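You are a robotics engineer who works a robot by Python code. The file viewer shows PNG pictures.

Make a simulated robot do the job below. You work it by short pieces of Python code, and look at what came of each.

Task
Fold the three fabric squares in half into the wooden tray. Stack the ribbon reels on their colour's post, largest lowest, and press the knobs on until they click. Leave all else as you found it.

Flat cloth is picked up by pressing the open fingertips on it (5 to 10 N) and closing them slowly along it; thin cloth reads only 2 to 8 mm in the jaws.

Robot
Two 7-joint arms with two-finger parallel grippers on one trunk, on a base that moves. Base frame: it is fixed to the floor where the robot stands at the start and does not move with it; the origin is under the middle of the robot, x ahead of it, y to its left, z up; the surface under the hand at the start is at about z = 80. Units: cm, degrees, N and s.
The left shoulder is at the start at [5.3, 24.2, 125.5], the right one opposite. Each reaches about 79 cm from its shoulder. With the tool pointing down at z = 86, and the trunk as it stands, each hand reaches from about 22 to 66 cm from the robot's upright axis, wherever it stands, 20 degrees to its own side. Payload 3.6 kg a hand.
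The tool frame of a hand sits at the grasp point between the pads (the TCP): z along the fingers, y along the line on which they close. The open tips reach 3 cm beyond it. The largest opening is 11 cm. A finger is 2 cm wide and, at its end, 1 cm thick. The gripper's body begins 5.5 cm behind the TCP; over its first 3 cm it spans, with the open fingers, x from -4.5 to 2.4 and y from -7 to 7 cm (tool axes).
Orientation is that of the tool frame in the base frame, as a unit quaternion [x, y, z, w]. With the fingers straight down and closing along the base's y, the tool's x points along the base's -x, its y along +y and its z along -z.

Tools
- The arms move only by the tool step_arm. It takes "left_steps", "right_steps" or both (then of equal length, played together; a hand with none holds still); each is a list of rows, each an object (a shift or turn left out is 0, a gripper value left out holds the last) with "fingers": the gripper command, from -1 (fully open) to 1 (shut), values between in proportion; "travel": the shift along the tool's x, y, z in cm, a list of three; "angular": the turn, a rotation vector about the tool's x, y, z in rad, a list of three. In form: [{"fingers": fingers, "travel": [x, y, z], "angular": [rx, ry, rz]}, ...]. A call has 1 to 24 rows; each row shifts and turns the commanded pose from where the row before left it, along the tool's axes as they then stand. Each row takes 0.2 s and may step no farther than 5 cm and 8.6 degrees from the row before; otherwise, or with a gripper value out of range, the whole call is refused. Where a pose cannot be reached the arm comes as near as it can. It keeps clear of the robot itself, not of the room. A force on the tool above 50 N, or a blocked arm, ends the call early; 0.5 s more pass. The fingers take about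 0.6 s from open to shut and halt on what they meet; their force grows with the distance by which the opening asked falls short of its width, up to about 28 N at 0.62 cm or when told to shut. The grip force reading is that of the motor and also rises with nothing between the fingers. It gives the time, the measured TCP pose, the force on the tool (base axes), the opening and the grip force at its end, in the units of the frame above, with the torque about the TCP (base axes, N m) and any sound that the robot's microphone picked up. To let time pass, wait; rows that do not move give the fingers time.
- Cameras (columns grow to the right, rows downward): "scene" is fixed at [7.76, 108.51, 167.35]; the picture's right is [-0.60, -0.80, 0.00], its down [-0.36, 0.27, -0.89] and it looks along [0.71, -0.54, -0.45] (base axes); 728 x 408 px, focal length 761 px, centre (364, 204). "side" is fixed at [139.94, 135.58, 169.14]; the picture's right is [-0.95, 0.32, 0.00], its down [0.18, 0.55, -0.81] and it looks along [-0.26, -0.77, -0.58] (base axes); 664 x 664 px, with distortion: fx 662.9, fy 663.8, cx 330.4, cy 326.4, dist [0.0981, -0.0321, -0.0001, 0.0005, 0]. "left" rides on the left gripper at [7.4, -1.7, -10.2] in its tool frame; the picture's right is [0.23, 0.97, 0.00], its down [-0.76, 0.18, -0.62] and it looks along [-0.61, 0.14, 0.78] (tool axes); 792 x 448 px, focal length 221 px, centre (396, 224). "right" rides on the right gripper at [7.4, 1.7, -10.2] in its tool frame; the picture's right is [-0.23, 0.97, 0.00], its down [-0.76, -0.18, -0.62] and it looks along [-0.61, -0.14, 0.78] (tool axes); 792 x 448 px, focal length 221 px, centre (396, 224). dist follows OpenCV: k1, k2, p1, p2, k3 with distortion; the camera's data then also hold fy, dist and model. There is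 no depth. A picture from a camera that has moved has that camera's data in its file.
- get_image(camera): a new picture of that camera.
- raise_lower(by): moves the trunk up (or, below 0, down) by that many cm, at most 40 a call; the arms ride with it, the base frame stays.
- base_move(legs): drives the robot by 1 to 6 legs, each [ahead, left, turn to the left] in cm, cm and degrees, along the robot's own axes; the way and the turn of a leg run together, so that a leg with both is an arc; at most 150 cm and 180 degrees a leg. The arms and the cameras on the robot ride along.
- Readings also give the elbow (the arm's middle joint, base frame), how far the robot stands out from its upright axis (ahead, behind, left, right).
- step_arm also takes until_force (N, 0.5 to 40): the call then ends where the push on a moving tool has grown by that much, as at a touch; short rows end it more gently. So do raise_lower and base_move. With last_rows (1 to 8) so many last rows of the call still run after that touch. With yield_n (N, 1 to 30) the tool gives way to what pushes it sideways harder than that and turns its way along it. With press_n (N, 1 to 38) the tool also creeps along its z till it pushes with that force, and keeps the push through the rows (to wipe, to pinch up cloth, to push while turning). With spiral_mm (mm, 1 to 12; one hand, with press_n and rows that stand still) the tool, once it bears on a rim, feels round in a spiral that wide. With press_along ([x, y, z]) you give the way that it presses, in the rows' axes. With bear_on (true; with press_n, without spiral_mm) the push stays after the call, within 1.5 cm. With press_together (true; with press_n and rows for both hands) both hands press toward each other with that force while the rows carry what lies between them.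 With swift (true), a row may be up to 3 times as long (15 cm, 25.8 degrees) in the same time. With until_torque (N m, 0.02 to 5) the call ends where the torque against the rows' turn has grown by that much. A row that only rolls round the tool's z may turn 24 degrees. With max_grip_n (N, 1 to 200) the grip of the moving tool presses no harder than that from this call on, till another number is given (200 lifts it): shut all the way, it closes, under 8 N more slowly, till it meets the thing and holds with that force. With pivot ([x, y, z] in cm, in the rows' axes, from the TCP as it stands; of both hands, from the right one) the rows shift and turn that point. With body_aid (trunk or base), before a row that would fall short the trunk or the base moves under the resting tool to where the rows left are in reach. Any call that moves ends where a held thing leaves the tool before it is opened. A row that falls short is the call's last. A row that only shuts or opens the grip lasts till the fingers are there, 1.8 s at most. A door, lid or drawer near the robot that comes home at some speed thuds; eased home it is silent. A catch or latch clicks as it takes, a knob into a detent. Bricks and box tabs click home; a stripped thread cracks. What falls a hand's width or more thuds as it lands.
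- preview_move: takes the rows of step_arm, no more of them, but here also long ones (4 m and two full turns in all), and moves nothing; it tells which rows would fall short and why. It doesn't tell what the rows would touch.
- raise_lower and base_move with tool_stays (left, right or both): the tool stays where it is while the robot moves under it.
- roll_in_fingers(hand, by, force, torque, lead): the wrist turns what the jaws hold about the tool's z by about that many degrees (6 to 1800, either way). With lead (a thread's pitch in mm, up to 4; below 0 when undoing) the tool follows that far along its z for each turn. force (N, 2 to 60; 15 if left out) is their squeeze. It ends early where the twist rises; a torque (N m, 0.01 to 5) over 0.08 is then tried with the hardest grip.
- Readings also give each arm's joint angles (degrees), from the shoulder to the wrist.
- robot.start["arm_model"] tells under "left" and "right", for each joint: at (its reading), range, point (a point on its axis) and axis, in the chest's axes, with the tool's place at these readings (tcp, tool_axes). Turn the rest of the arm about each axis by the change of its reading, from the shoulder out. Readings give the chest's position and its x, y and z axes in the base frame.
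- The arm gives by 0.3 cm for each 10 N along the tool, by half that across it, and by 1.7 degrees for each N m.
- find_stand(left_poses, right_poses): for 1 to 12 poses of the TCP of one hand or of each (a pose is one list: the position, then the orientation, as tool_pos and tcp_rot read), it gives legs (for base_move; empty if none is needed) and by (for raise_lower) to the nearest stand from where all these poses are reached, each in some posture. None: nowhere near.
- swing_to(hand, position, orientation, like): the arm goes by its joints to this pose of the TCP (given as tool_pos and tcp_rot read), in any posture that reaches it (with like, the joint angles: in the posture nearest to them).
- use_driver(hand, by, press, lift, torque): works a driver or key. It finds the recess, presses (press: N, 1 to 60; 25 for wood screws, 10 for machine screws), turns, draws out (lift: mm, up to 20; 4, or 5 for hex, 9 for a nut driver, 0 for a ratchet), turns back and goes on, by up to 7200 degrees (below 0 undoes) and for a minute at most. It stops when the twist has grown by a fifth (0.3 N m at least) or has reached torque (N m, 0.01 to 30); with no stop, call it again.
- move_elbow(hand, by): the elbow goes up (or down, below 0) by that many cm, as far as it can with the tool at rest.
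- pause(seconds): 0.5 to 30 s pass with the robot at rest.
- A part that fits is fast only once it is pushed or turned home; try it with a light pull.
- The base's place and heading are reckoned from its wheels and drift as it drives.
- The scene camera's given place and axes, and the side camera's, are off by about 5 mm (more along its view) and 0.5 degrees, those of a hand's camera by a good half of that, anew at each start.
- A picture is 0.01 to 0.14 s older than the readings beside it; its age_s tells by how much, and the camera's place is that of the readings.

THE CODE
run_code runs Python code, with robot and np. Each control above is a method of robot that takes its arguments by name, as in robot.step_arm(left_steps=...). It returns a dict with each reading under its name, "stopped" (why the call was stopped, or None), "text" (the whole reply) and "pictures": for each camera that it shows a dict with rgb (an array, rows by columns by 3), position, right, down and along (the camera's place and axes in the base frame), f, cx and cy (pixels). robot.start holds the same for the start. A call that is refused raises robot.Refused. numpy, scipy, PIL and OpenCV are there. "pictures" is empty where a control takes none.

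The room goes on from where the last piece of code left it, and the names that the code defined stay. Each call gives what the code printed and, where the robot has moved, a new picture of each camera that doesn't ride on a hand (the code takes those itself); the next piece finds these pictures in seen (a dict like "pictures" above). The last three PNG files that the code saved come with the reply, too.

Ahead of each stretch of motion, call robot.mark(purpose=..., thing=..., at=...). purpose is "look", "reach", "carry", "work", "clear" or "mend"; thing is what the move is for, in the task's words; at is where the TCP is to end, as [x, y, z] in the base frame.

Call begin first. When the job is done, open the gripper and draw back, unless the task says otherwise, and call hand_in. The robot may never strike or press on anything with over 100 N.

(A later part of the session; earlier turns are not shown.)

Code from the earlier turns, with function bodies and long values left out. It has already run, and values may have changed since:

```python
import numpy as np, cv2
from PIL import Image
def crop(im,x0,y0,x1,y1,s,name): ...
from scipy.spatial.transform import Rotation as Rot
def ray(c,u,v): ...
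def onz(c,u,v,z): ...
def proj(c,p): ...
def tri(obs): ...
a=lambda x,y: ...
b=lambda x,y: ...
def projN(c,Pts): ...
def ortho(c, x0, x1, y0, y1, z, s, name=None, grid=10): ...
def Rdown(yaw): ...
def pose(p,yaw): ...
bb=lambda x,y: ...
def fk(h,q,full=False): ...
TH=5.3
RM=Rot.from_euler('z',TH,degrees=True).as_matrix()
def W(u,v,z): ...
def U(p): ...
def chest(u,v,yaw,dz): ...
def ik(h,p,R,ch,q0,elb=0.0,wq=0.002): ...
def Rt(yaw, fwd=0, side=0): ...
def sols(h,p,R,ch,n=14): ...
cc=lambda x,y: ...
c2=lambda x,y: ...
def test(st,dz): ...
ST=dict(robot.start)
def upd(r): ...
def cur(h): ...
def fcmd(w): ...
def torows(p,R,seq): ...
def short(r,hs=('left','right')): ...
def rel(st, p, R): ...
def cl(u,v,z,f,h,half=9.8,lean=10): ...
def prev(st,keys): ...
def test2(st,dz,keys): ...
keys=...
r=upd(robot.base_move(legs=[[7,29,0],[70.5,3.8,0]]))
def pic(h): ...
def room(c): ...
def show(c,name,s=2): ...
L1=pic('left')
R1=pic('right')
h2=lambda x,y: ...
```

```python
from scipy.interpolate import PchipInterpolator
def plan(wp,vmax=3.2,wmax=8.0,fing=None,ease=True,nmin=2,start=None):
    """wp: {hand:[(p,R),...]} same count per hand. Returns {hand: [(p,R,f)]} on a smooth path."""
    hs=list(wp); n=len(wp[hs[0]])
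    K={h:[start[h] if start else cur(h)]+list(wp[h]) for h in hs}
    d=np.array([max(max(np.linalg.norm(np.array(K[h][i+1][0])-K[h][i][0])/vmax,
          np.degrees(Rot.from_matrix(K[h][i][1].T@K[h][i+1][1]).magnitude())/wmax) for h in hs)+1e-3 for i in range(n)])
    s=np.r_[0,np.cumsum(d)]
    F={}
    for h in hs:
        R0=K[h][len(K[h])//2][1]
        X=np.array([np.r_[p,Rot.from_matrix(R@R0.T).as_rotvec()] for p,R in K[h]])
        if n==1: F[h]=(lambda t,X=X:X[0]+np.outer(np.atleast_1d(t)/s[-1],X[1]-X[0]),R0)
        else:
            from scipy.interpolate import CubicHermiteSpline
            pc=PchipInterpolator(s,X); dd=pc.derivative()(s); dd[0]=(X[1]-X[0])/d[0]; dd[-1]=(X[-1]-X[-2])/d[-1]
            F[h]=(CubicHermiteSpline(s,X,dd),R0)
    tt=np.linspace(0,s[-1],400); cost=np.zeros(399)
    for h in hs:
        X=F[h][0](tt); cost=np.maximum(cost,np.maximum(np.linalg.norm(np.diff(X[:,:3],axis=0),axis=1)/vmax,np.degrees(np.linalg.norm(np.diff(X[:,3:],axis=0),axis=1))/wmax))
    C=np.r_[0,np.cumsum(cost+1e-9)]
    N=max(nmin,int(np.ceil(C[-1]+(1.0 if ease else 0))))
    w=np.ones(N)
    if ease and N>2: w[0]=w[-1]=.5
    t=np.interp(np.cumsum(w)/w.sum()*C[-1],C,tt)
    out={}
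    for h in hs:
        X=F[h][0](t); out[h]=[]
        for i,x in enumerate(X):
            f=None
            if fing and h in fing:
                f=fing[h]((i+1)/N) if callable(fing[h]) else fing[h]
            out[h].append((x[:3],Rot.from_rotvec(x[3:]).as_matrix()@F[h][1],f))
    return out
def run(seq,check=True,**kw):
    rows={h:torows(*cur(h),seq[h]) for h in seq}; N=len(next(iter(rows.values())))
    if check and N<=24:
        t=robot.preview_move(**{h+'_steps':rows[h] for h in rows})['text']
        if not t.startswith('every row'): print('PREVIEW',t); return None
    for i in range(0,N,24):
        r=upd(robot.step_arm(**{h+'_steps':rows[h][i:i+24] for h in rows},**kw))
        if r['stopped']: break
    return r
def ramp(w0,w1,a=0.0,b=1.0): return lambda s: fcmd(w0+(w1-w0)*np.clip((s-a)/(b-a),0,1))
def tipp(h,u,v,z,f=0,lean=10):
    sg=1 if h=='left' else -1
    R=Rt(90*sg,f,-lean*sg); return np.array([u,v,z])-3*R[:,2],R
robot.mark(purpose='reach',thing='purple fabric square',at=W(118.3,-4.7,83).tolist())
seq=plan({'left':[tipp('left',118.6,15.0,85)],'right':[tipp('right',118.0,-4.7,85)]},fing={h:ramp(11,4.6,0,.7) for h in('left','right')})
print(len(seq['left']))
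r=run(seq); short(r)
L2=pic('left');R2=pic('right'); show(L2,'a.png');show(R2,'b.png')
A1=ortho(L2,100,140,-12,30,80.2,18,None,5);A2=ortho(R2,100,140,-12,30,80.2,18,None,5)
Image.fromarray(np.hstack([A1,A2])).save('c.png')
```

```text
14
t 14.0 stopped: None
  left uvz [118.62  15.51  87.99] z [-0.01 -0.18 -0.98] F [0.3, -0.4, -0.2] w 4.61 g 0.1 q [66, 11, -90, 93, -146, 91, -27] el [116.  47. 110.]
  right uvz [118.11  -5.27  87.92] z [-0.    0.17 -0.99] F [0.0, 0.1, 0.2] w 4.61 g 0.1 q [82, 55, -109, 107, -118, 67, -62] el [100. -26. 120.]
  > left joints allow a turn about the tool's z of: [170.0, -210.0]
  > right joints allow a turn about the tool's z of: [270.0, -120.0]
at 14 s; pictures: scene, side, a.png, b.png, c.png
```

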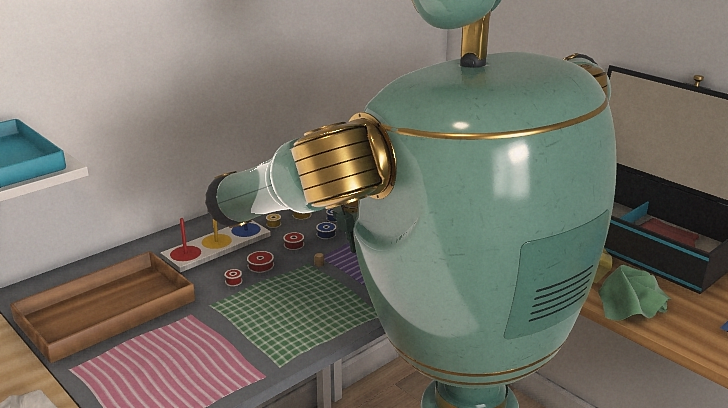

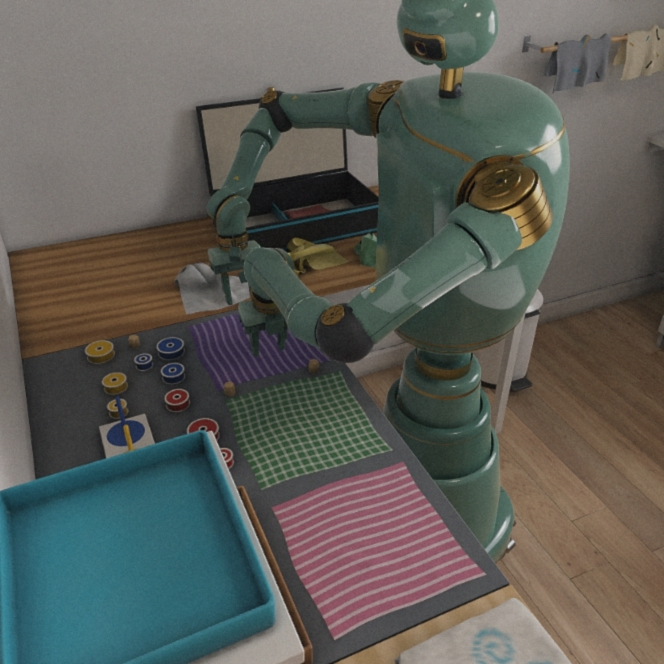

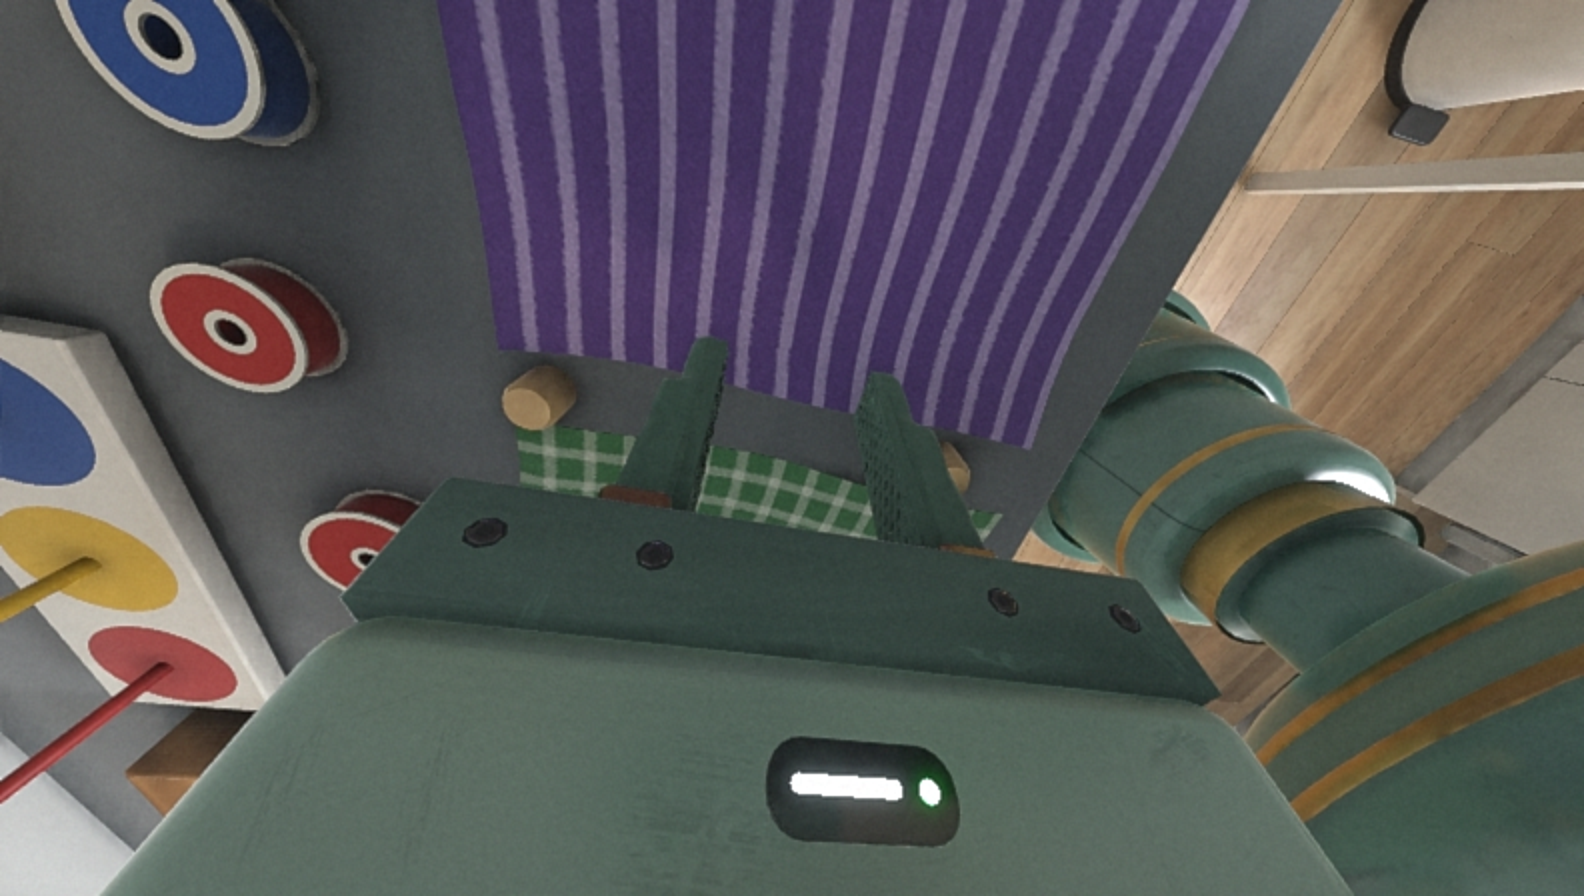

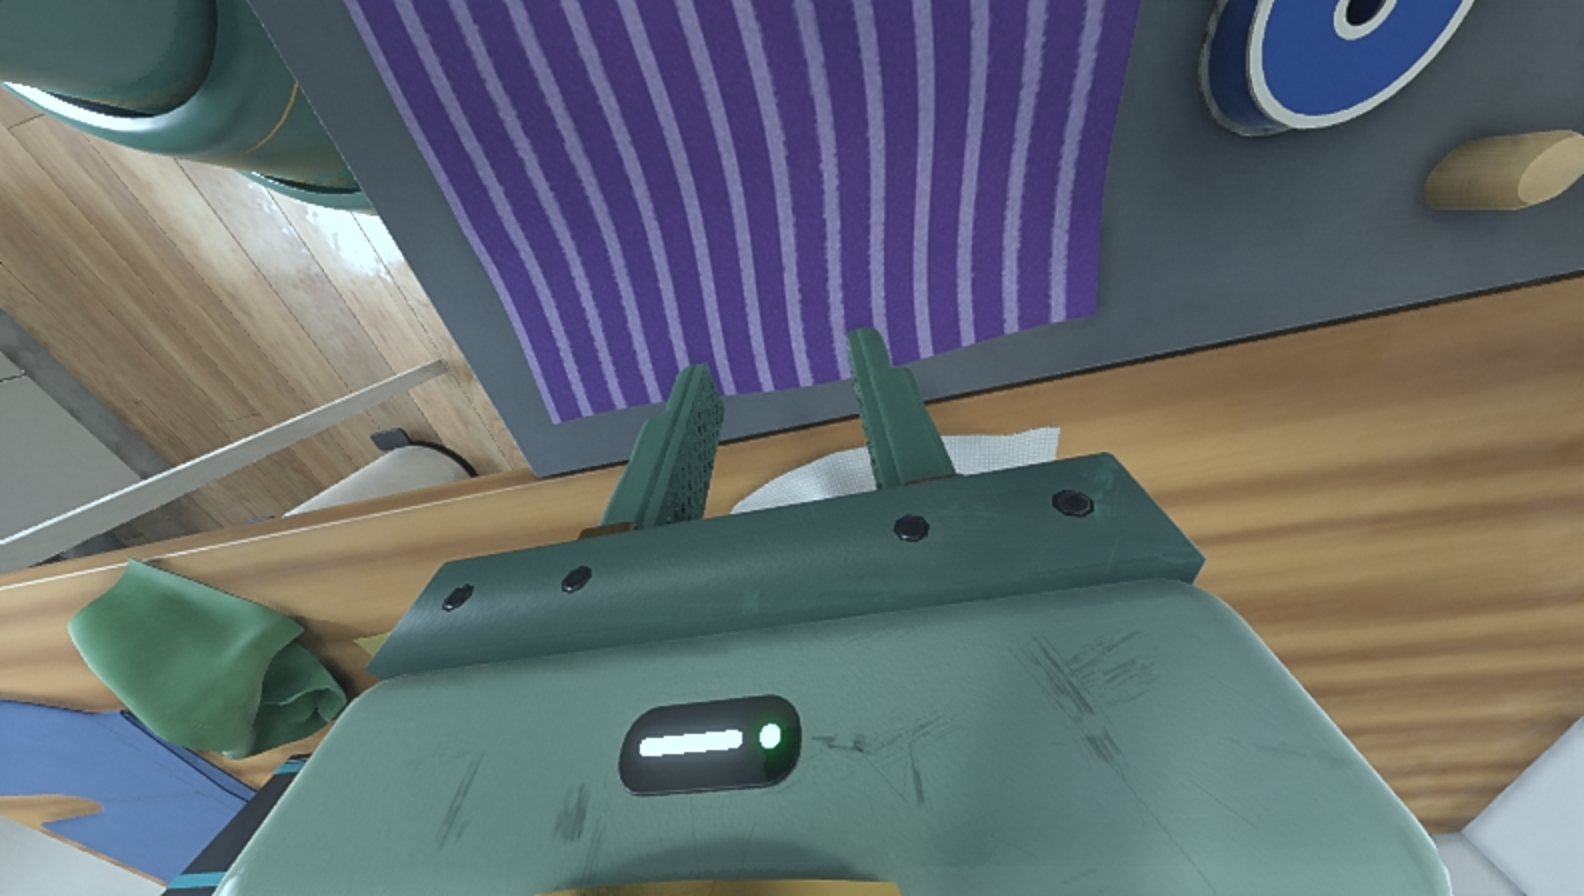

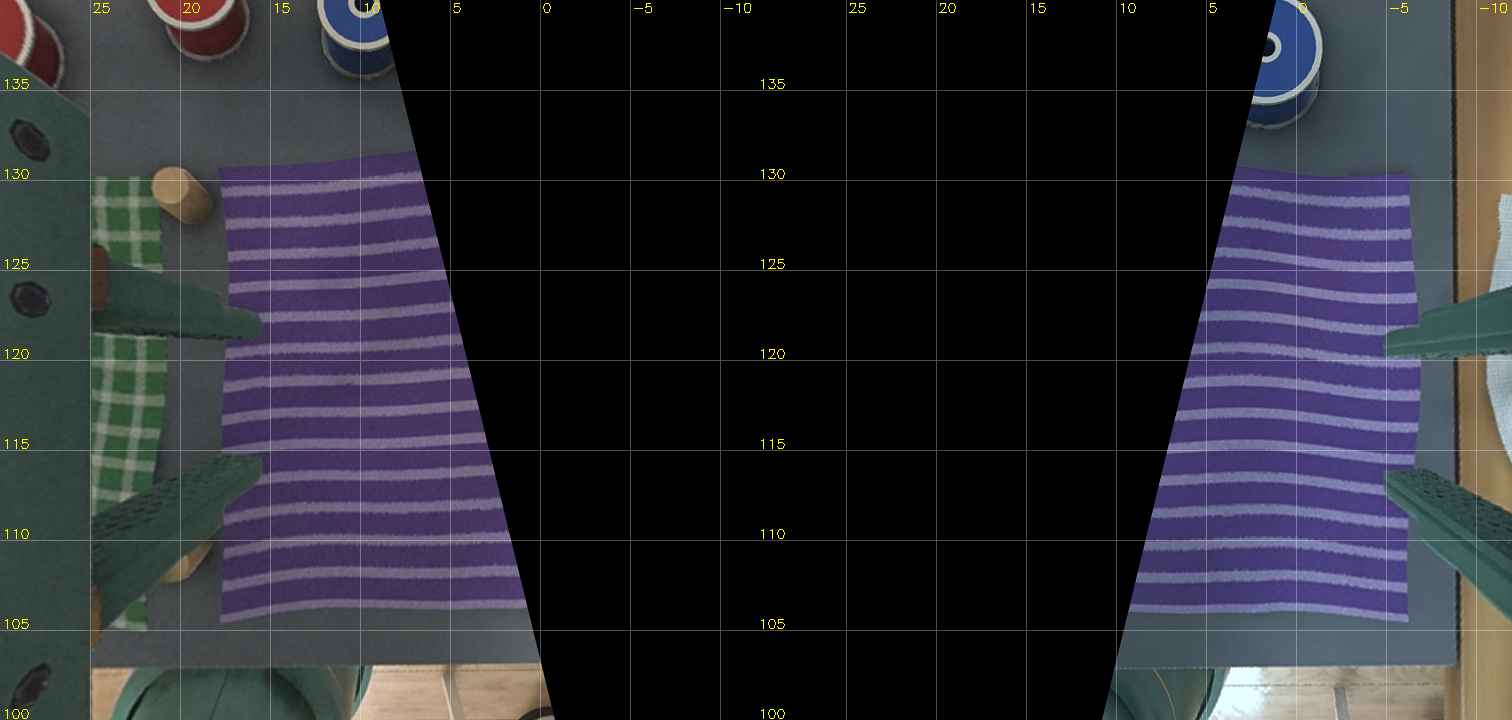

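```python
def toolcam(c,h):
    p,R=cur(h); t=dict(c); t['position']=R.T@(c['position']-p)
    for k in ('right','down','along'): t[k]=R.T@c[k]
    return t
TL=toolcam(L2,'left');TR=toolcam(R2,'right')
for T in (TL,TR): print(T['position'],[ (2*proj(T,[x,y,3])+.5).round() for x in (1,-1) for y in (-2.3,2.3)])
seq=plan({'left':[tipp('left',118.4,14.9,80.9)],'right':[tipp('right',118.0,-4.2,80.9)]},vmax=1.6)
r=run(seq); short(r)
still=lambda n,f=None:[({'travel':[0,0,0]} if f is None else {'travel':[0,0,0],'fingers':f}) for i in range(n)]
r=upd(robot.step_arm(left_steps=still(3),right_steps=still(3),press_n=7)); short(r)
L3=pic('left');R3=pic('right'); show(L3,'a.png');show(R3,'b.png')
```

```text
[  7.35  -1.81 -10.22] [array([732., 339.]), array([869., 368.]), array([724., 392.]), array([850., 417.])]
[  7.29   1.64 -10.3 ] [array([720., 365.]), array([857., 336.]), array([738., 413.]), array([865., 388.])]
t 15.3 stopped: None
  left uvz [118.43  15.43  83.83] z [ 0.01 -0.18 -0.98] F [0.7, -0.7, -0.3] w 4.61 g 0.0 q [63, 10, -94, 88, -146, 83, -25] el [115.  47. 109.]
  right uvz [117.94  -4.66  83.83] z [-0.    0.17 -0.99] F [0.0, 0.1, 0.1] w 4.61 g 0.1 q [76, 52, -109, 102, -120, 62, -60] el [100. -25. 118.]
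  > left joints allow a turn about the tool's z of: [170.0, -210.0]
  > right joints allow a turn about the tool's z of: [270.0, -120.0]
t 16.4 stopped: None
  left uvz [118.42  15.31  83.34] z [ 0.   -0.18 -0.98] F [0.3, 0.7, 6.4] w 4.61 g 0.1 q [63, 9, -94, 87, -146, 83, -25] el [115.  47. 109.]
  right uvz [117.9   -4.54  83.21] z [-0.    0.17 -0.99] F [-0.2, 0.1, 1.3] w 4.61 g 0.0 q [76, 51, -109, 101, -120, 61, -60] el [100. -25. 117.]
  > left joints allow a turn about the tool's z of: [170.0, -210.0]
  > right joints allow a turn about the tool's z of: [270.0, -120.0]
at 16 s; pictures: scene, side, a.png, b.png
```

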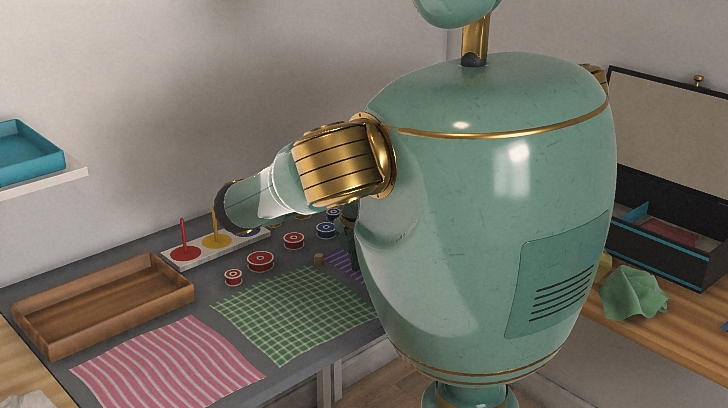

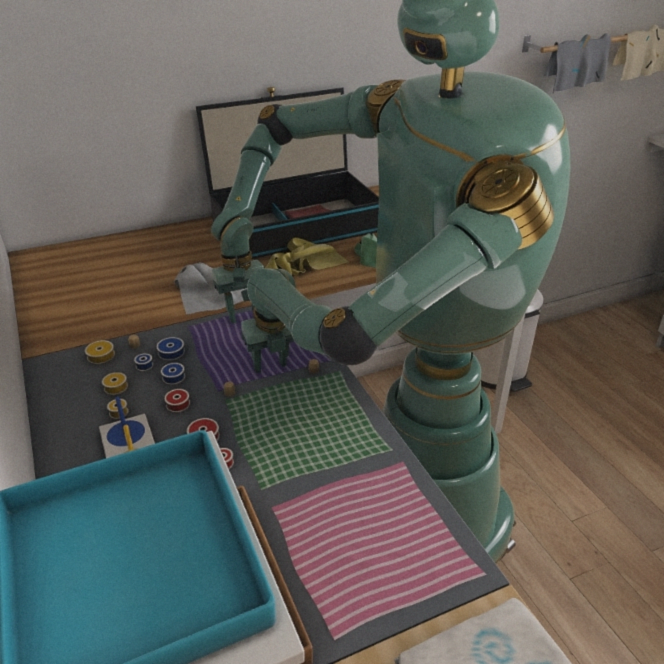

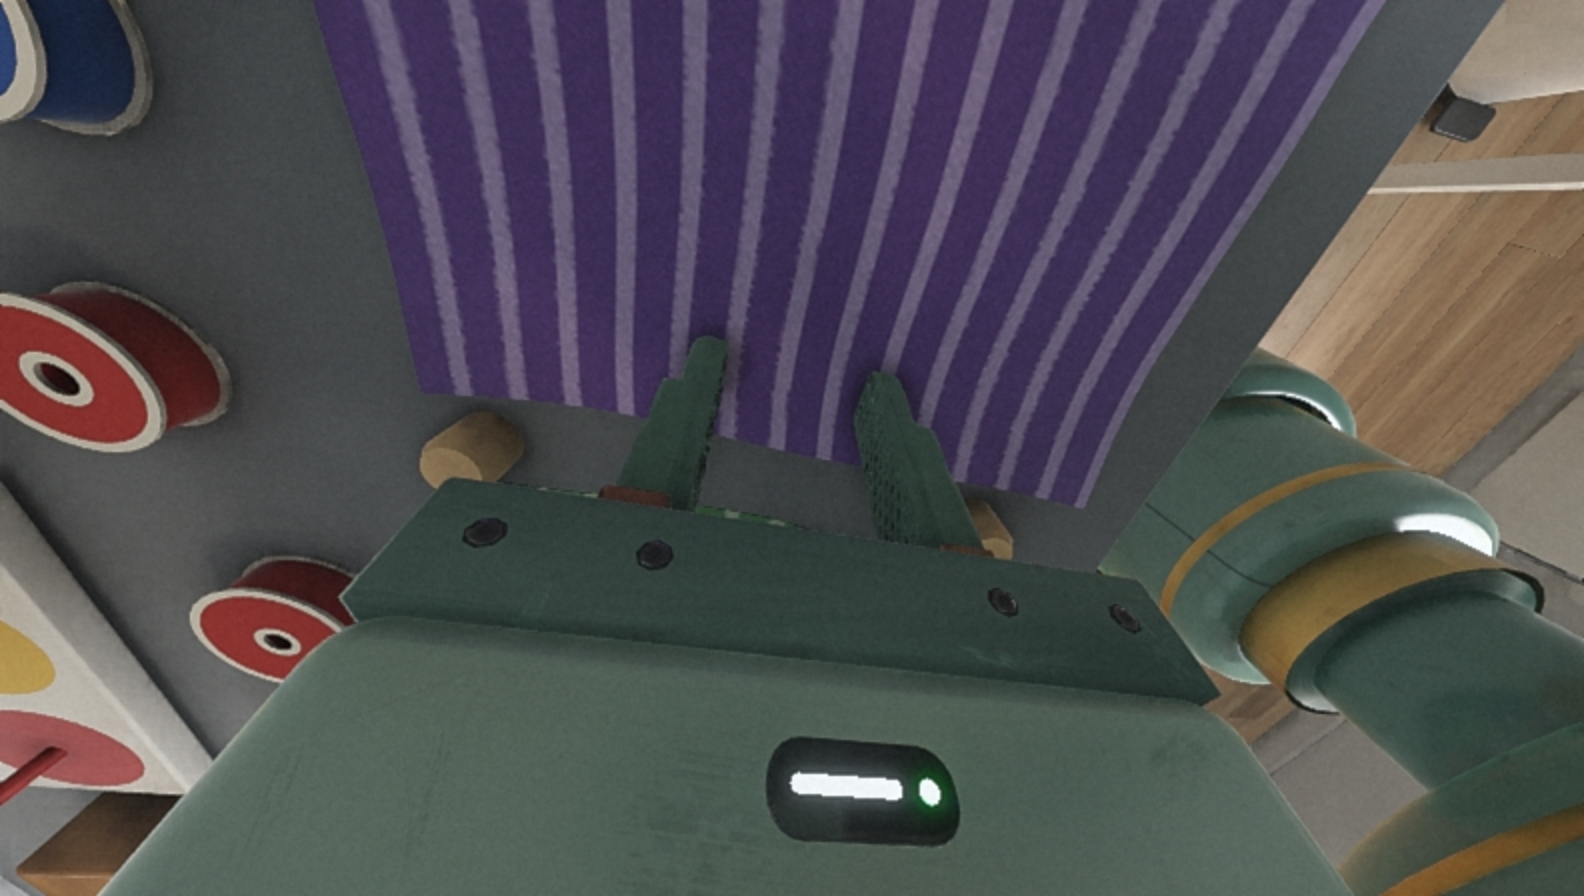

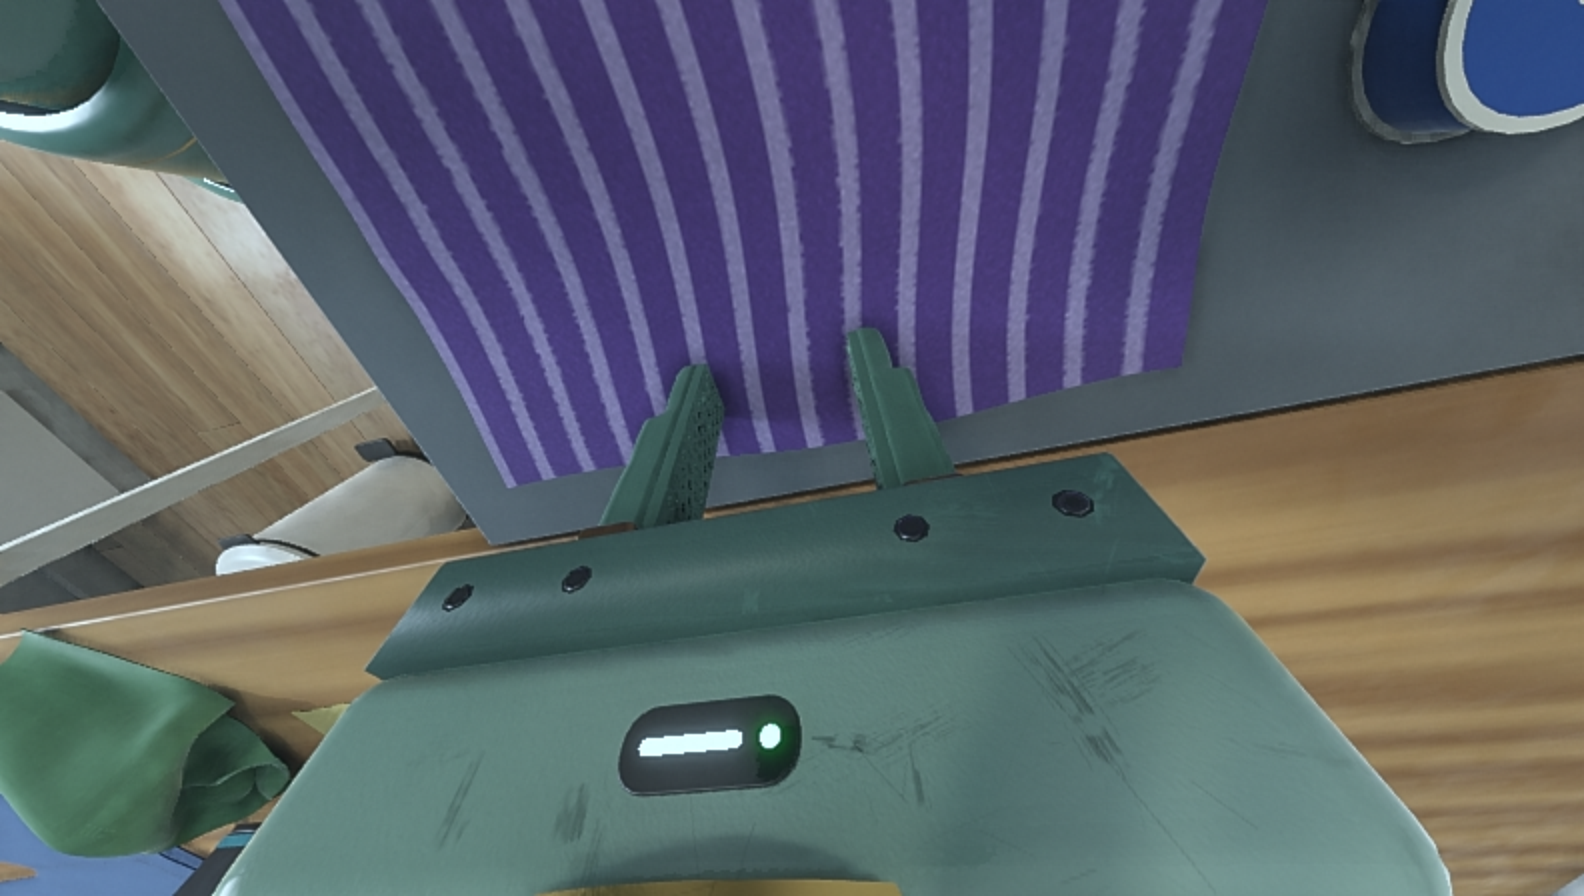

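```python
def pinchrows(n0=3,w=4.6,n=10): return still(n0)+[{'travel':[0,0,0],'fingers':fcmd(w*(1-(i+1)/n))} for i in range(n)]+still(1,1.0)
r=upd(robot.step_arm(left_steps=pinchrows(),right_steps=pinchrows(),press_n=7)); short(r)
L3=pic('left');R3=pic('right'); show(L3,'a.png');show(R3,'b.png')
```

```text
t 26.1 stopped: None
  left uvz [118.43  15.24  83.31] z [ 0.01 -0.17 -0.99] F [-0.5, 0.1, 7.9] w 0.18 g 27.7 q [63, 9, -94, 86, -146, 83, -25] el [115.  46. 109.]
  right uvz [117.88  -4.48  83.2 ] z [-0.    0.17 -0.98] F [-1.4, -0.8, 8.0] w 0.69 g 14.4 q [75, 51, -109, 101, -120, 61, -60] el [101. -25. 117.]
  > left joints allow a turn about the tool's z of: [170.0, -210.0]
  > right joints allow a turn about the tool's z of: [270.0, -120.0]
at 26 s; pictures: scene, side, a.png, b.png
```

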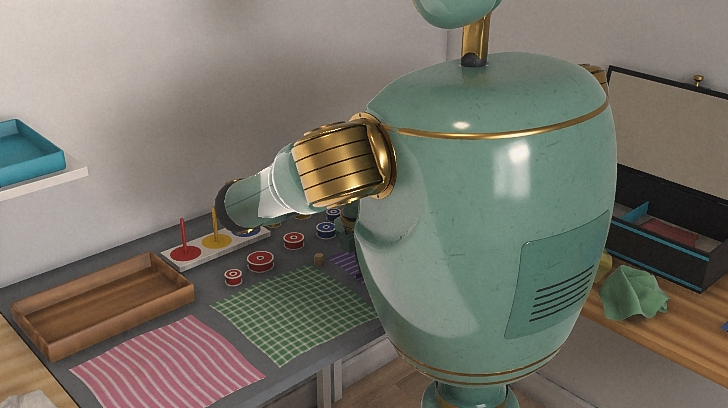

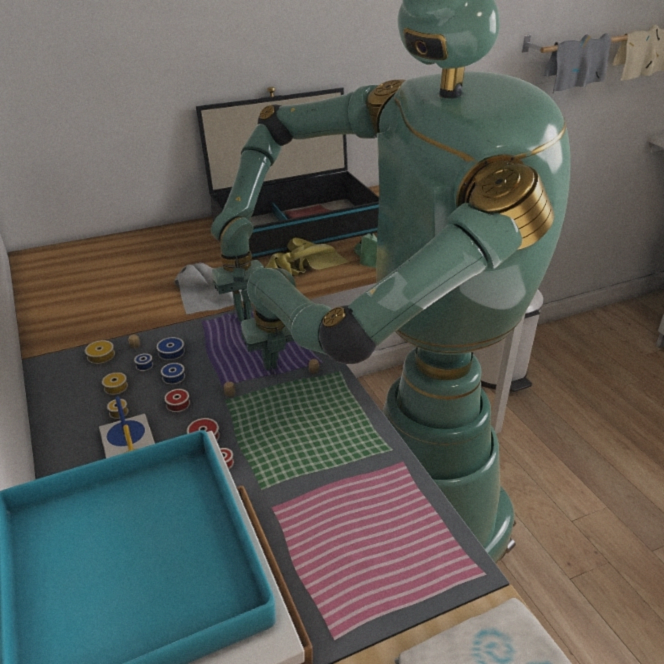

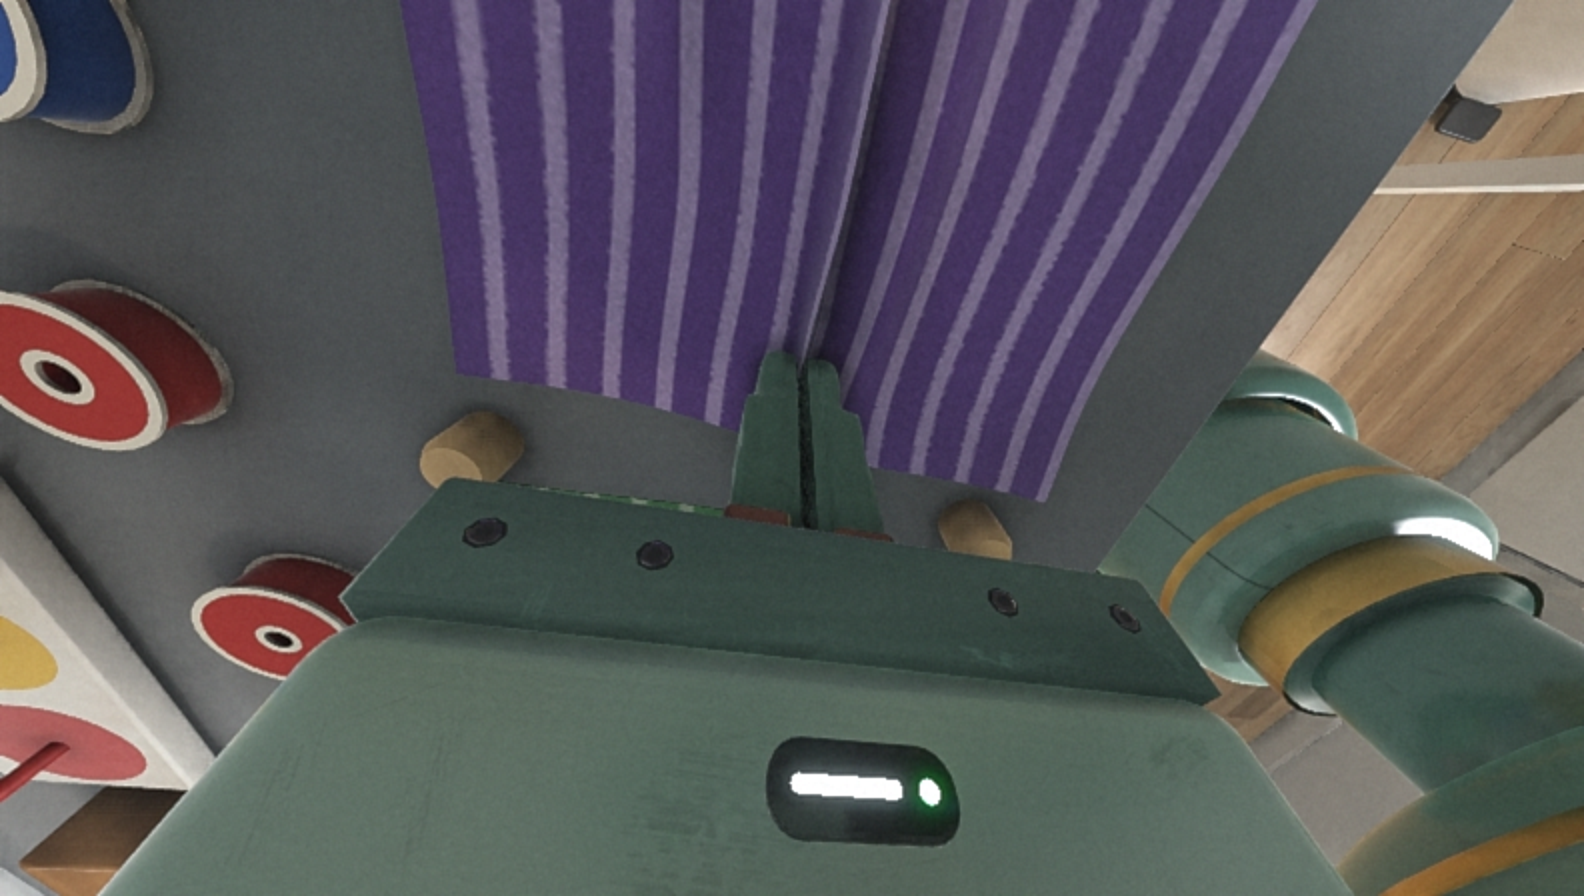

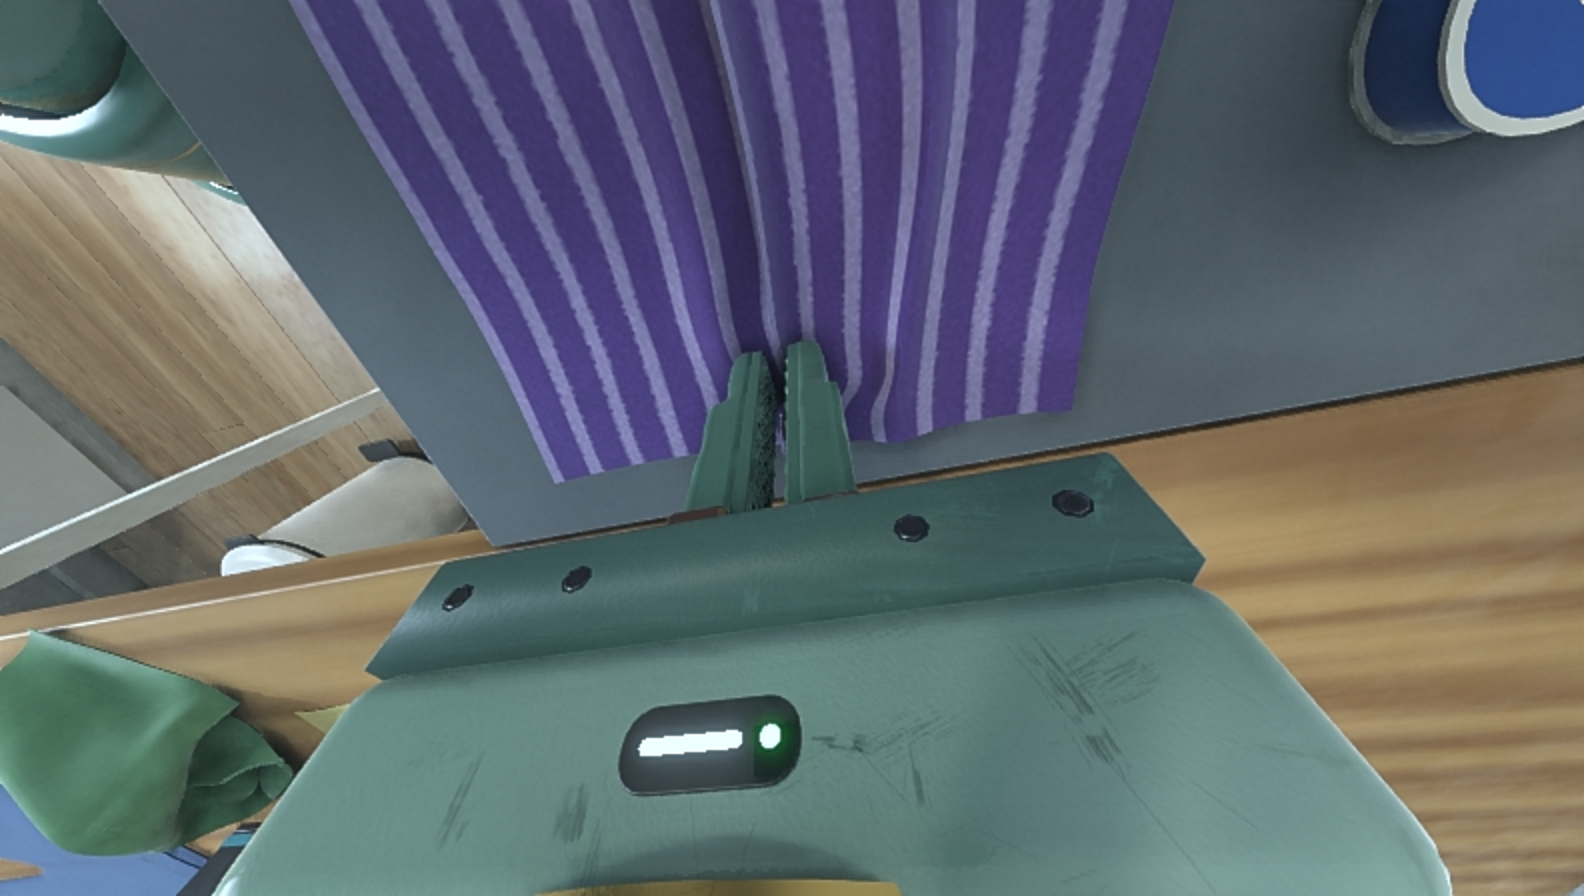

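```python
def tip(h):
    p,R=cur(h); return p+3*R[:,2]
def both(du,dv,z,f,base,**k):
    return {h:tipp(h,base[h][0]+du,base[h][1]+dv,z,f) for h in('left','right')}
robot.mark(purpose='work',thing='purple fabric square (fold in half)',at=W(118,-4.5,99).tolist())
G={h:tip(h) for h in('left','right')}; print(G)
w=both(0,-0.4,84,0,G)
seq=plan({h:[w[h]] for h in w},vmax=1.0,fing={'left':1,'right':1})
r=run(seq); short(r)
L3=pic('left');R3=pic('right'); show(L3,'a.png');show(R3,'b.png')
```

```text
{'left': array([118.45,  14.73,  80.35]), 'right': array([117.87,  -3.96,  80.25])}
t 27.4 stopped: None
  left uvz [118.42  14.89  86.72] z [-0.   -0.18 -0.98] F [0.7, -0.5, -0.3] w 0.18 g 28.0 q [67, 9, -93, 91, -144, 86, -24] el [116.  47. 110.]
  right uvz [117.87  -4.93  86.65] z [ 0.01  0.18 -0.98] F [0.1, 0.7, -0.3] w 0.2 g 28.0 q [79, 54, -108, 106, -120, 65, -61] el [ 99. -26. 119.]
  > left joints allow a turn about the tool's z of: [170.0, -210.0]
  > right joints allow a turn about the tool's z of: [270.0, -120.0]
at 27 s; pictures: scene, side, a.png, b.png
```

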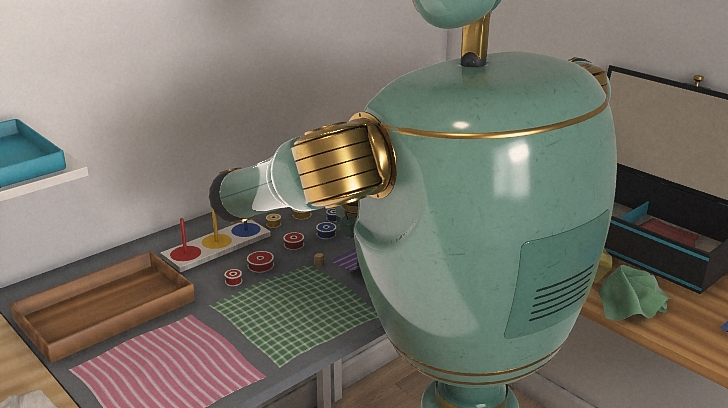

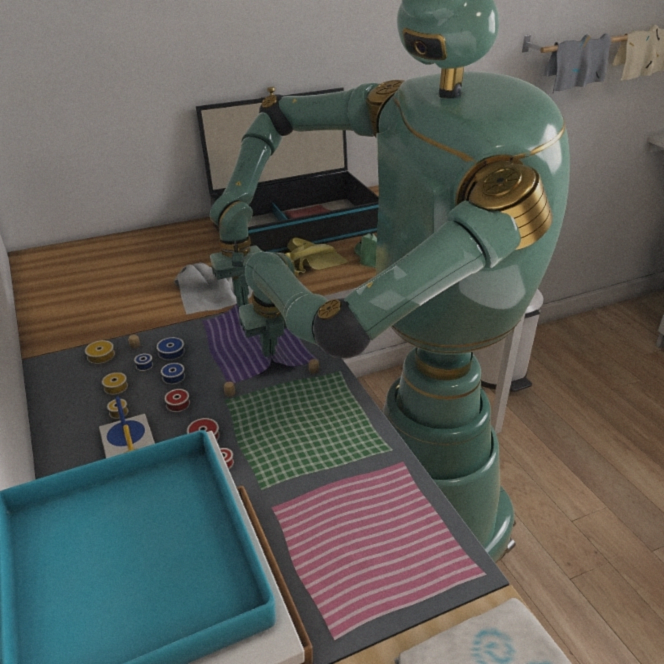

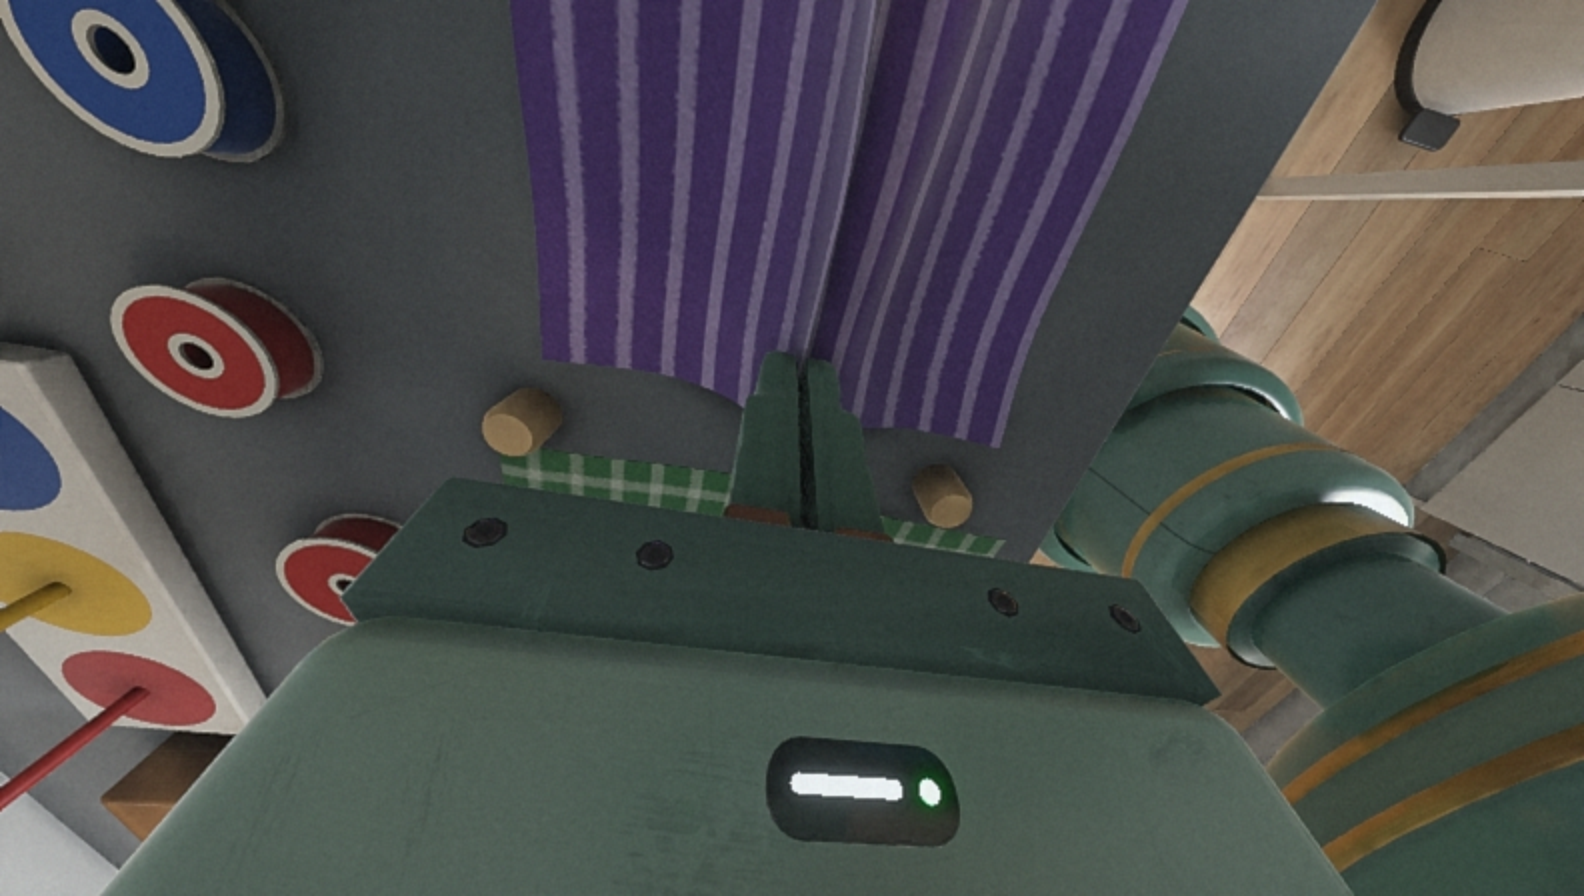

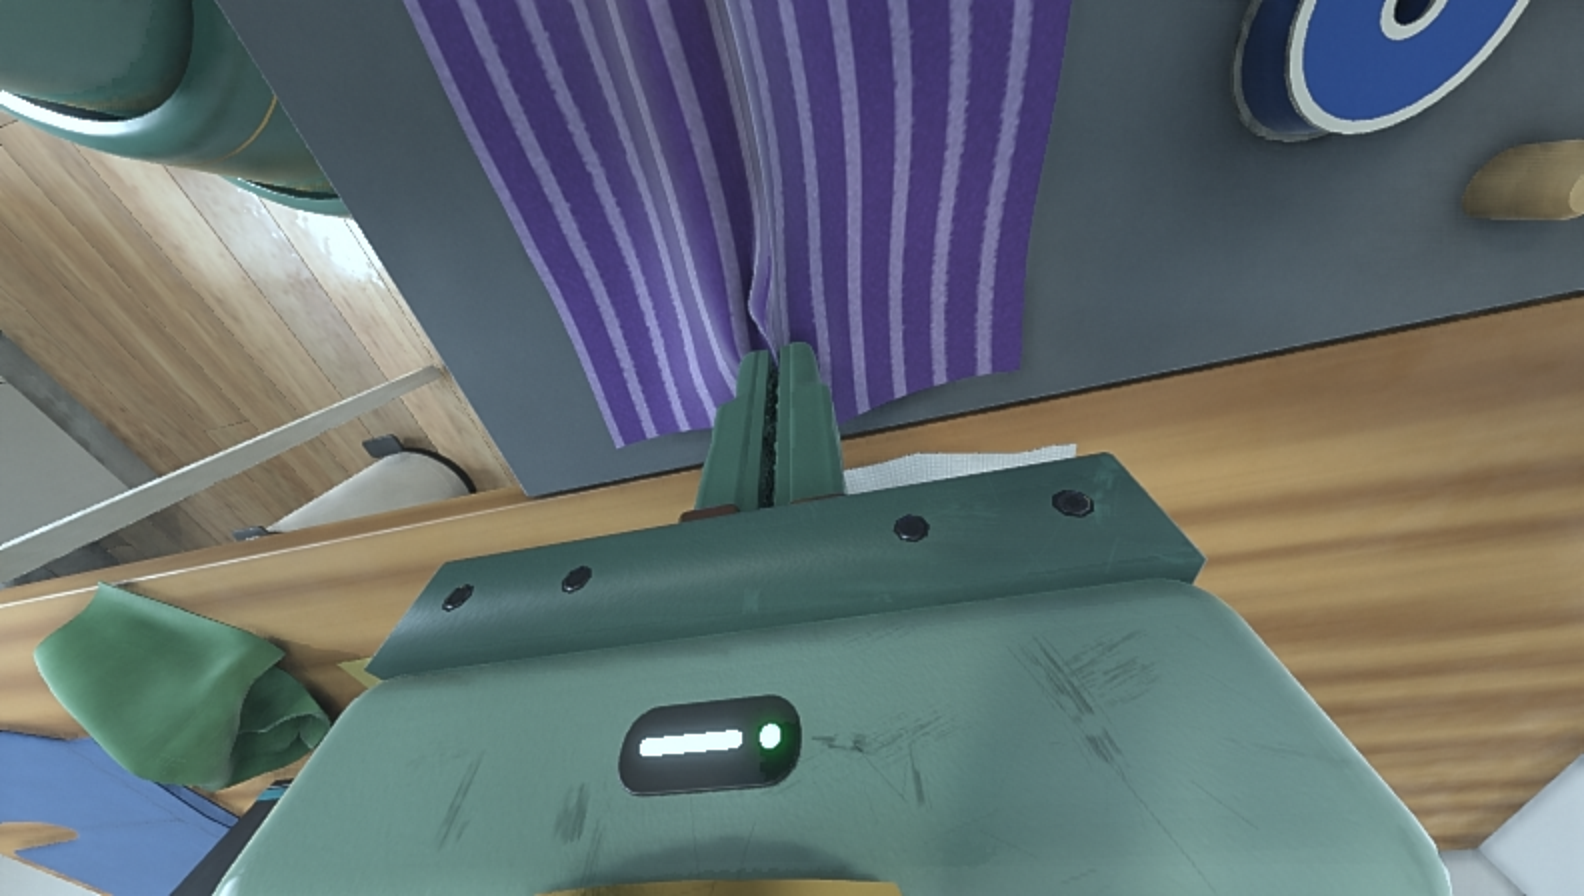

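```python
w=both(0,-0.4,96.5,8,G)
seq=plan({h:[w[h]] for h in w},vmax=1.6)
r=run(seq); short(r)
L3=pic('left');R3=pic('right')
Image.fromarray(np.vstack([L3['rgb'],R3['rgb']])).save('a.png')
def stand():
    x,y,hd=ST['robot x, y, heading']; o=U([x,y,0]); return np.array([o[0],o[1],hd-TH])
def leg_to(t):
    s=stand(); d=np.array(t[:2])-s[:2]; th=np.radians(t[2]-s[2]); a0=np.radians(s[2])
    am=a0+th/2; k=1 if abs(th)<1e-4 else (th/2)/np.sin(th/2)
    return [float(k*(np.cos(am)*d[0]+np.sin(am)*d[1])),float(k*(-np.sin(am)*d[0]+np.cos(am)*d[1])),float(np.degrees(th))]
print(stand(),leg_to((78.5,56,0)))
sdv=robot.get_image(camera='side')['pictures']['side']; crop(sdv['rgb'],170,220,370,420,5,'b.png')
```

```text
t 29.8 stopped: None
  left uvz [118.02  14.85  99.36] z [ 0.14 -0.18 -0.97] F [0.2, -0.5, -0.2] w 0.18 g 27.8 q [81, 10, -90, 107, -145, 100, -18] el [119.  47. 118.]
  right uvz [117.55  -4.89  99.37] z [ 0.13  0.17 -0.98] F [0.1, 0.3, -0.3] w 0.2 g 28.2 q [93, 64, -103, 123, -121, 78, -59] el [ 96. -29. 124.]
  > left joints allow a turn about the tool's z of: [180.0, -200.0]
  > right joints allow a turn about the tool's z of: [240.0, -120.0]
[80.88 24.65 -6.7 ] [-4.2131487091311515, 31.170752327911828, 6.699999999999999]
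at 31 s; pictures: scene, side, a.png, b.png
```

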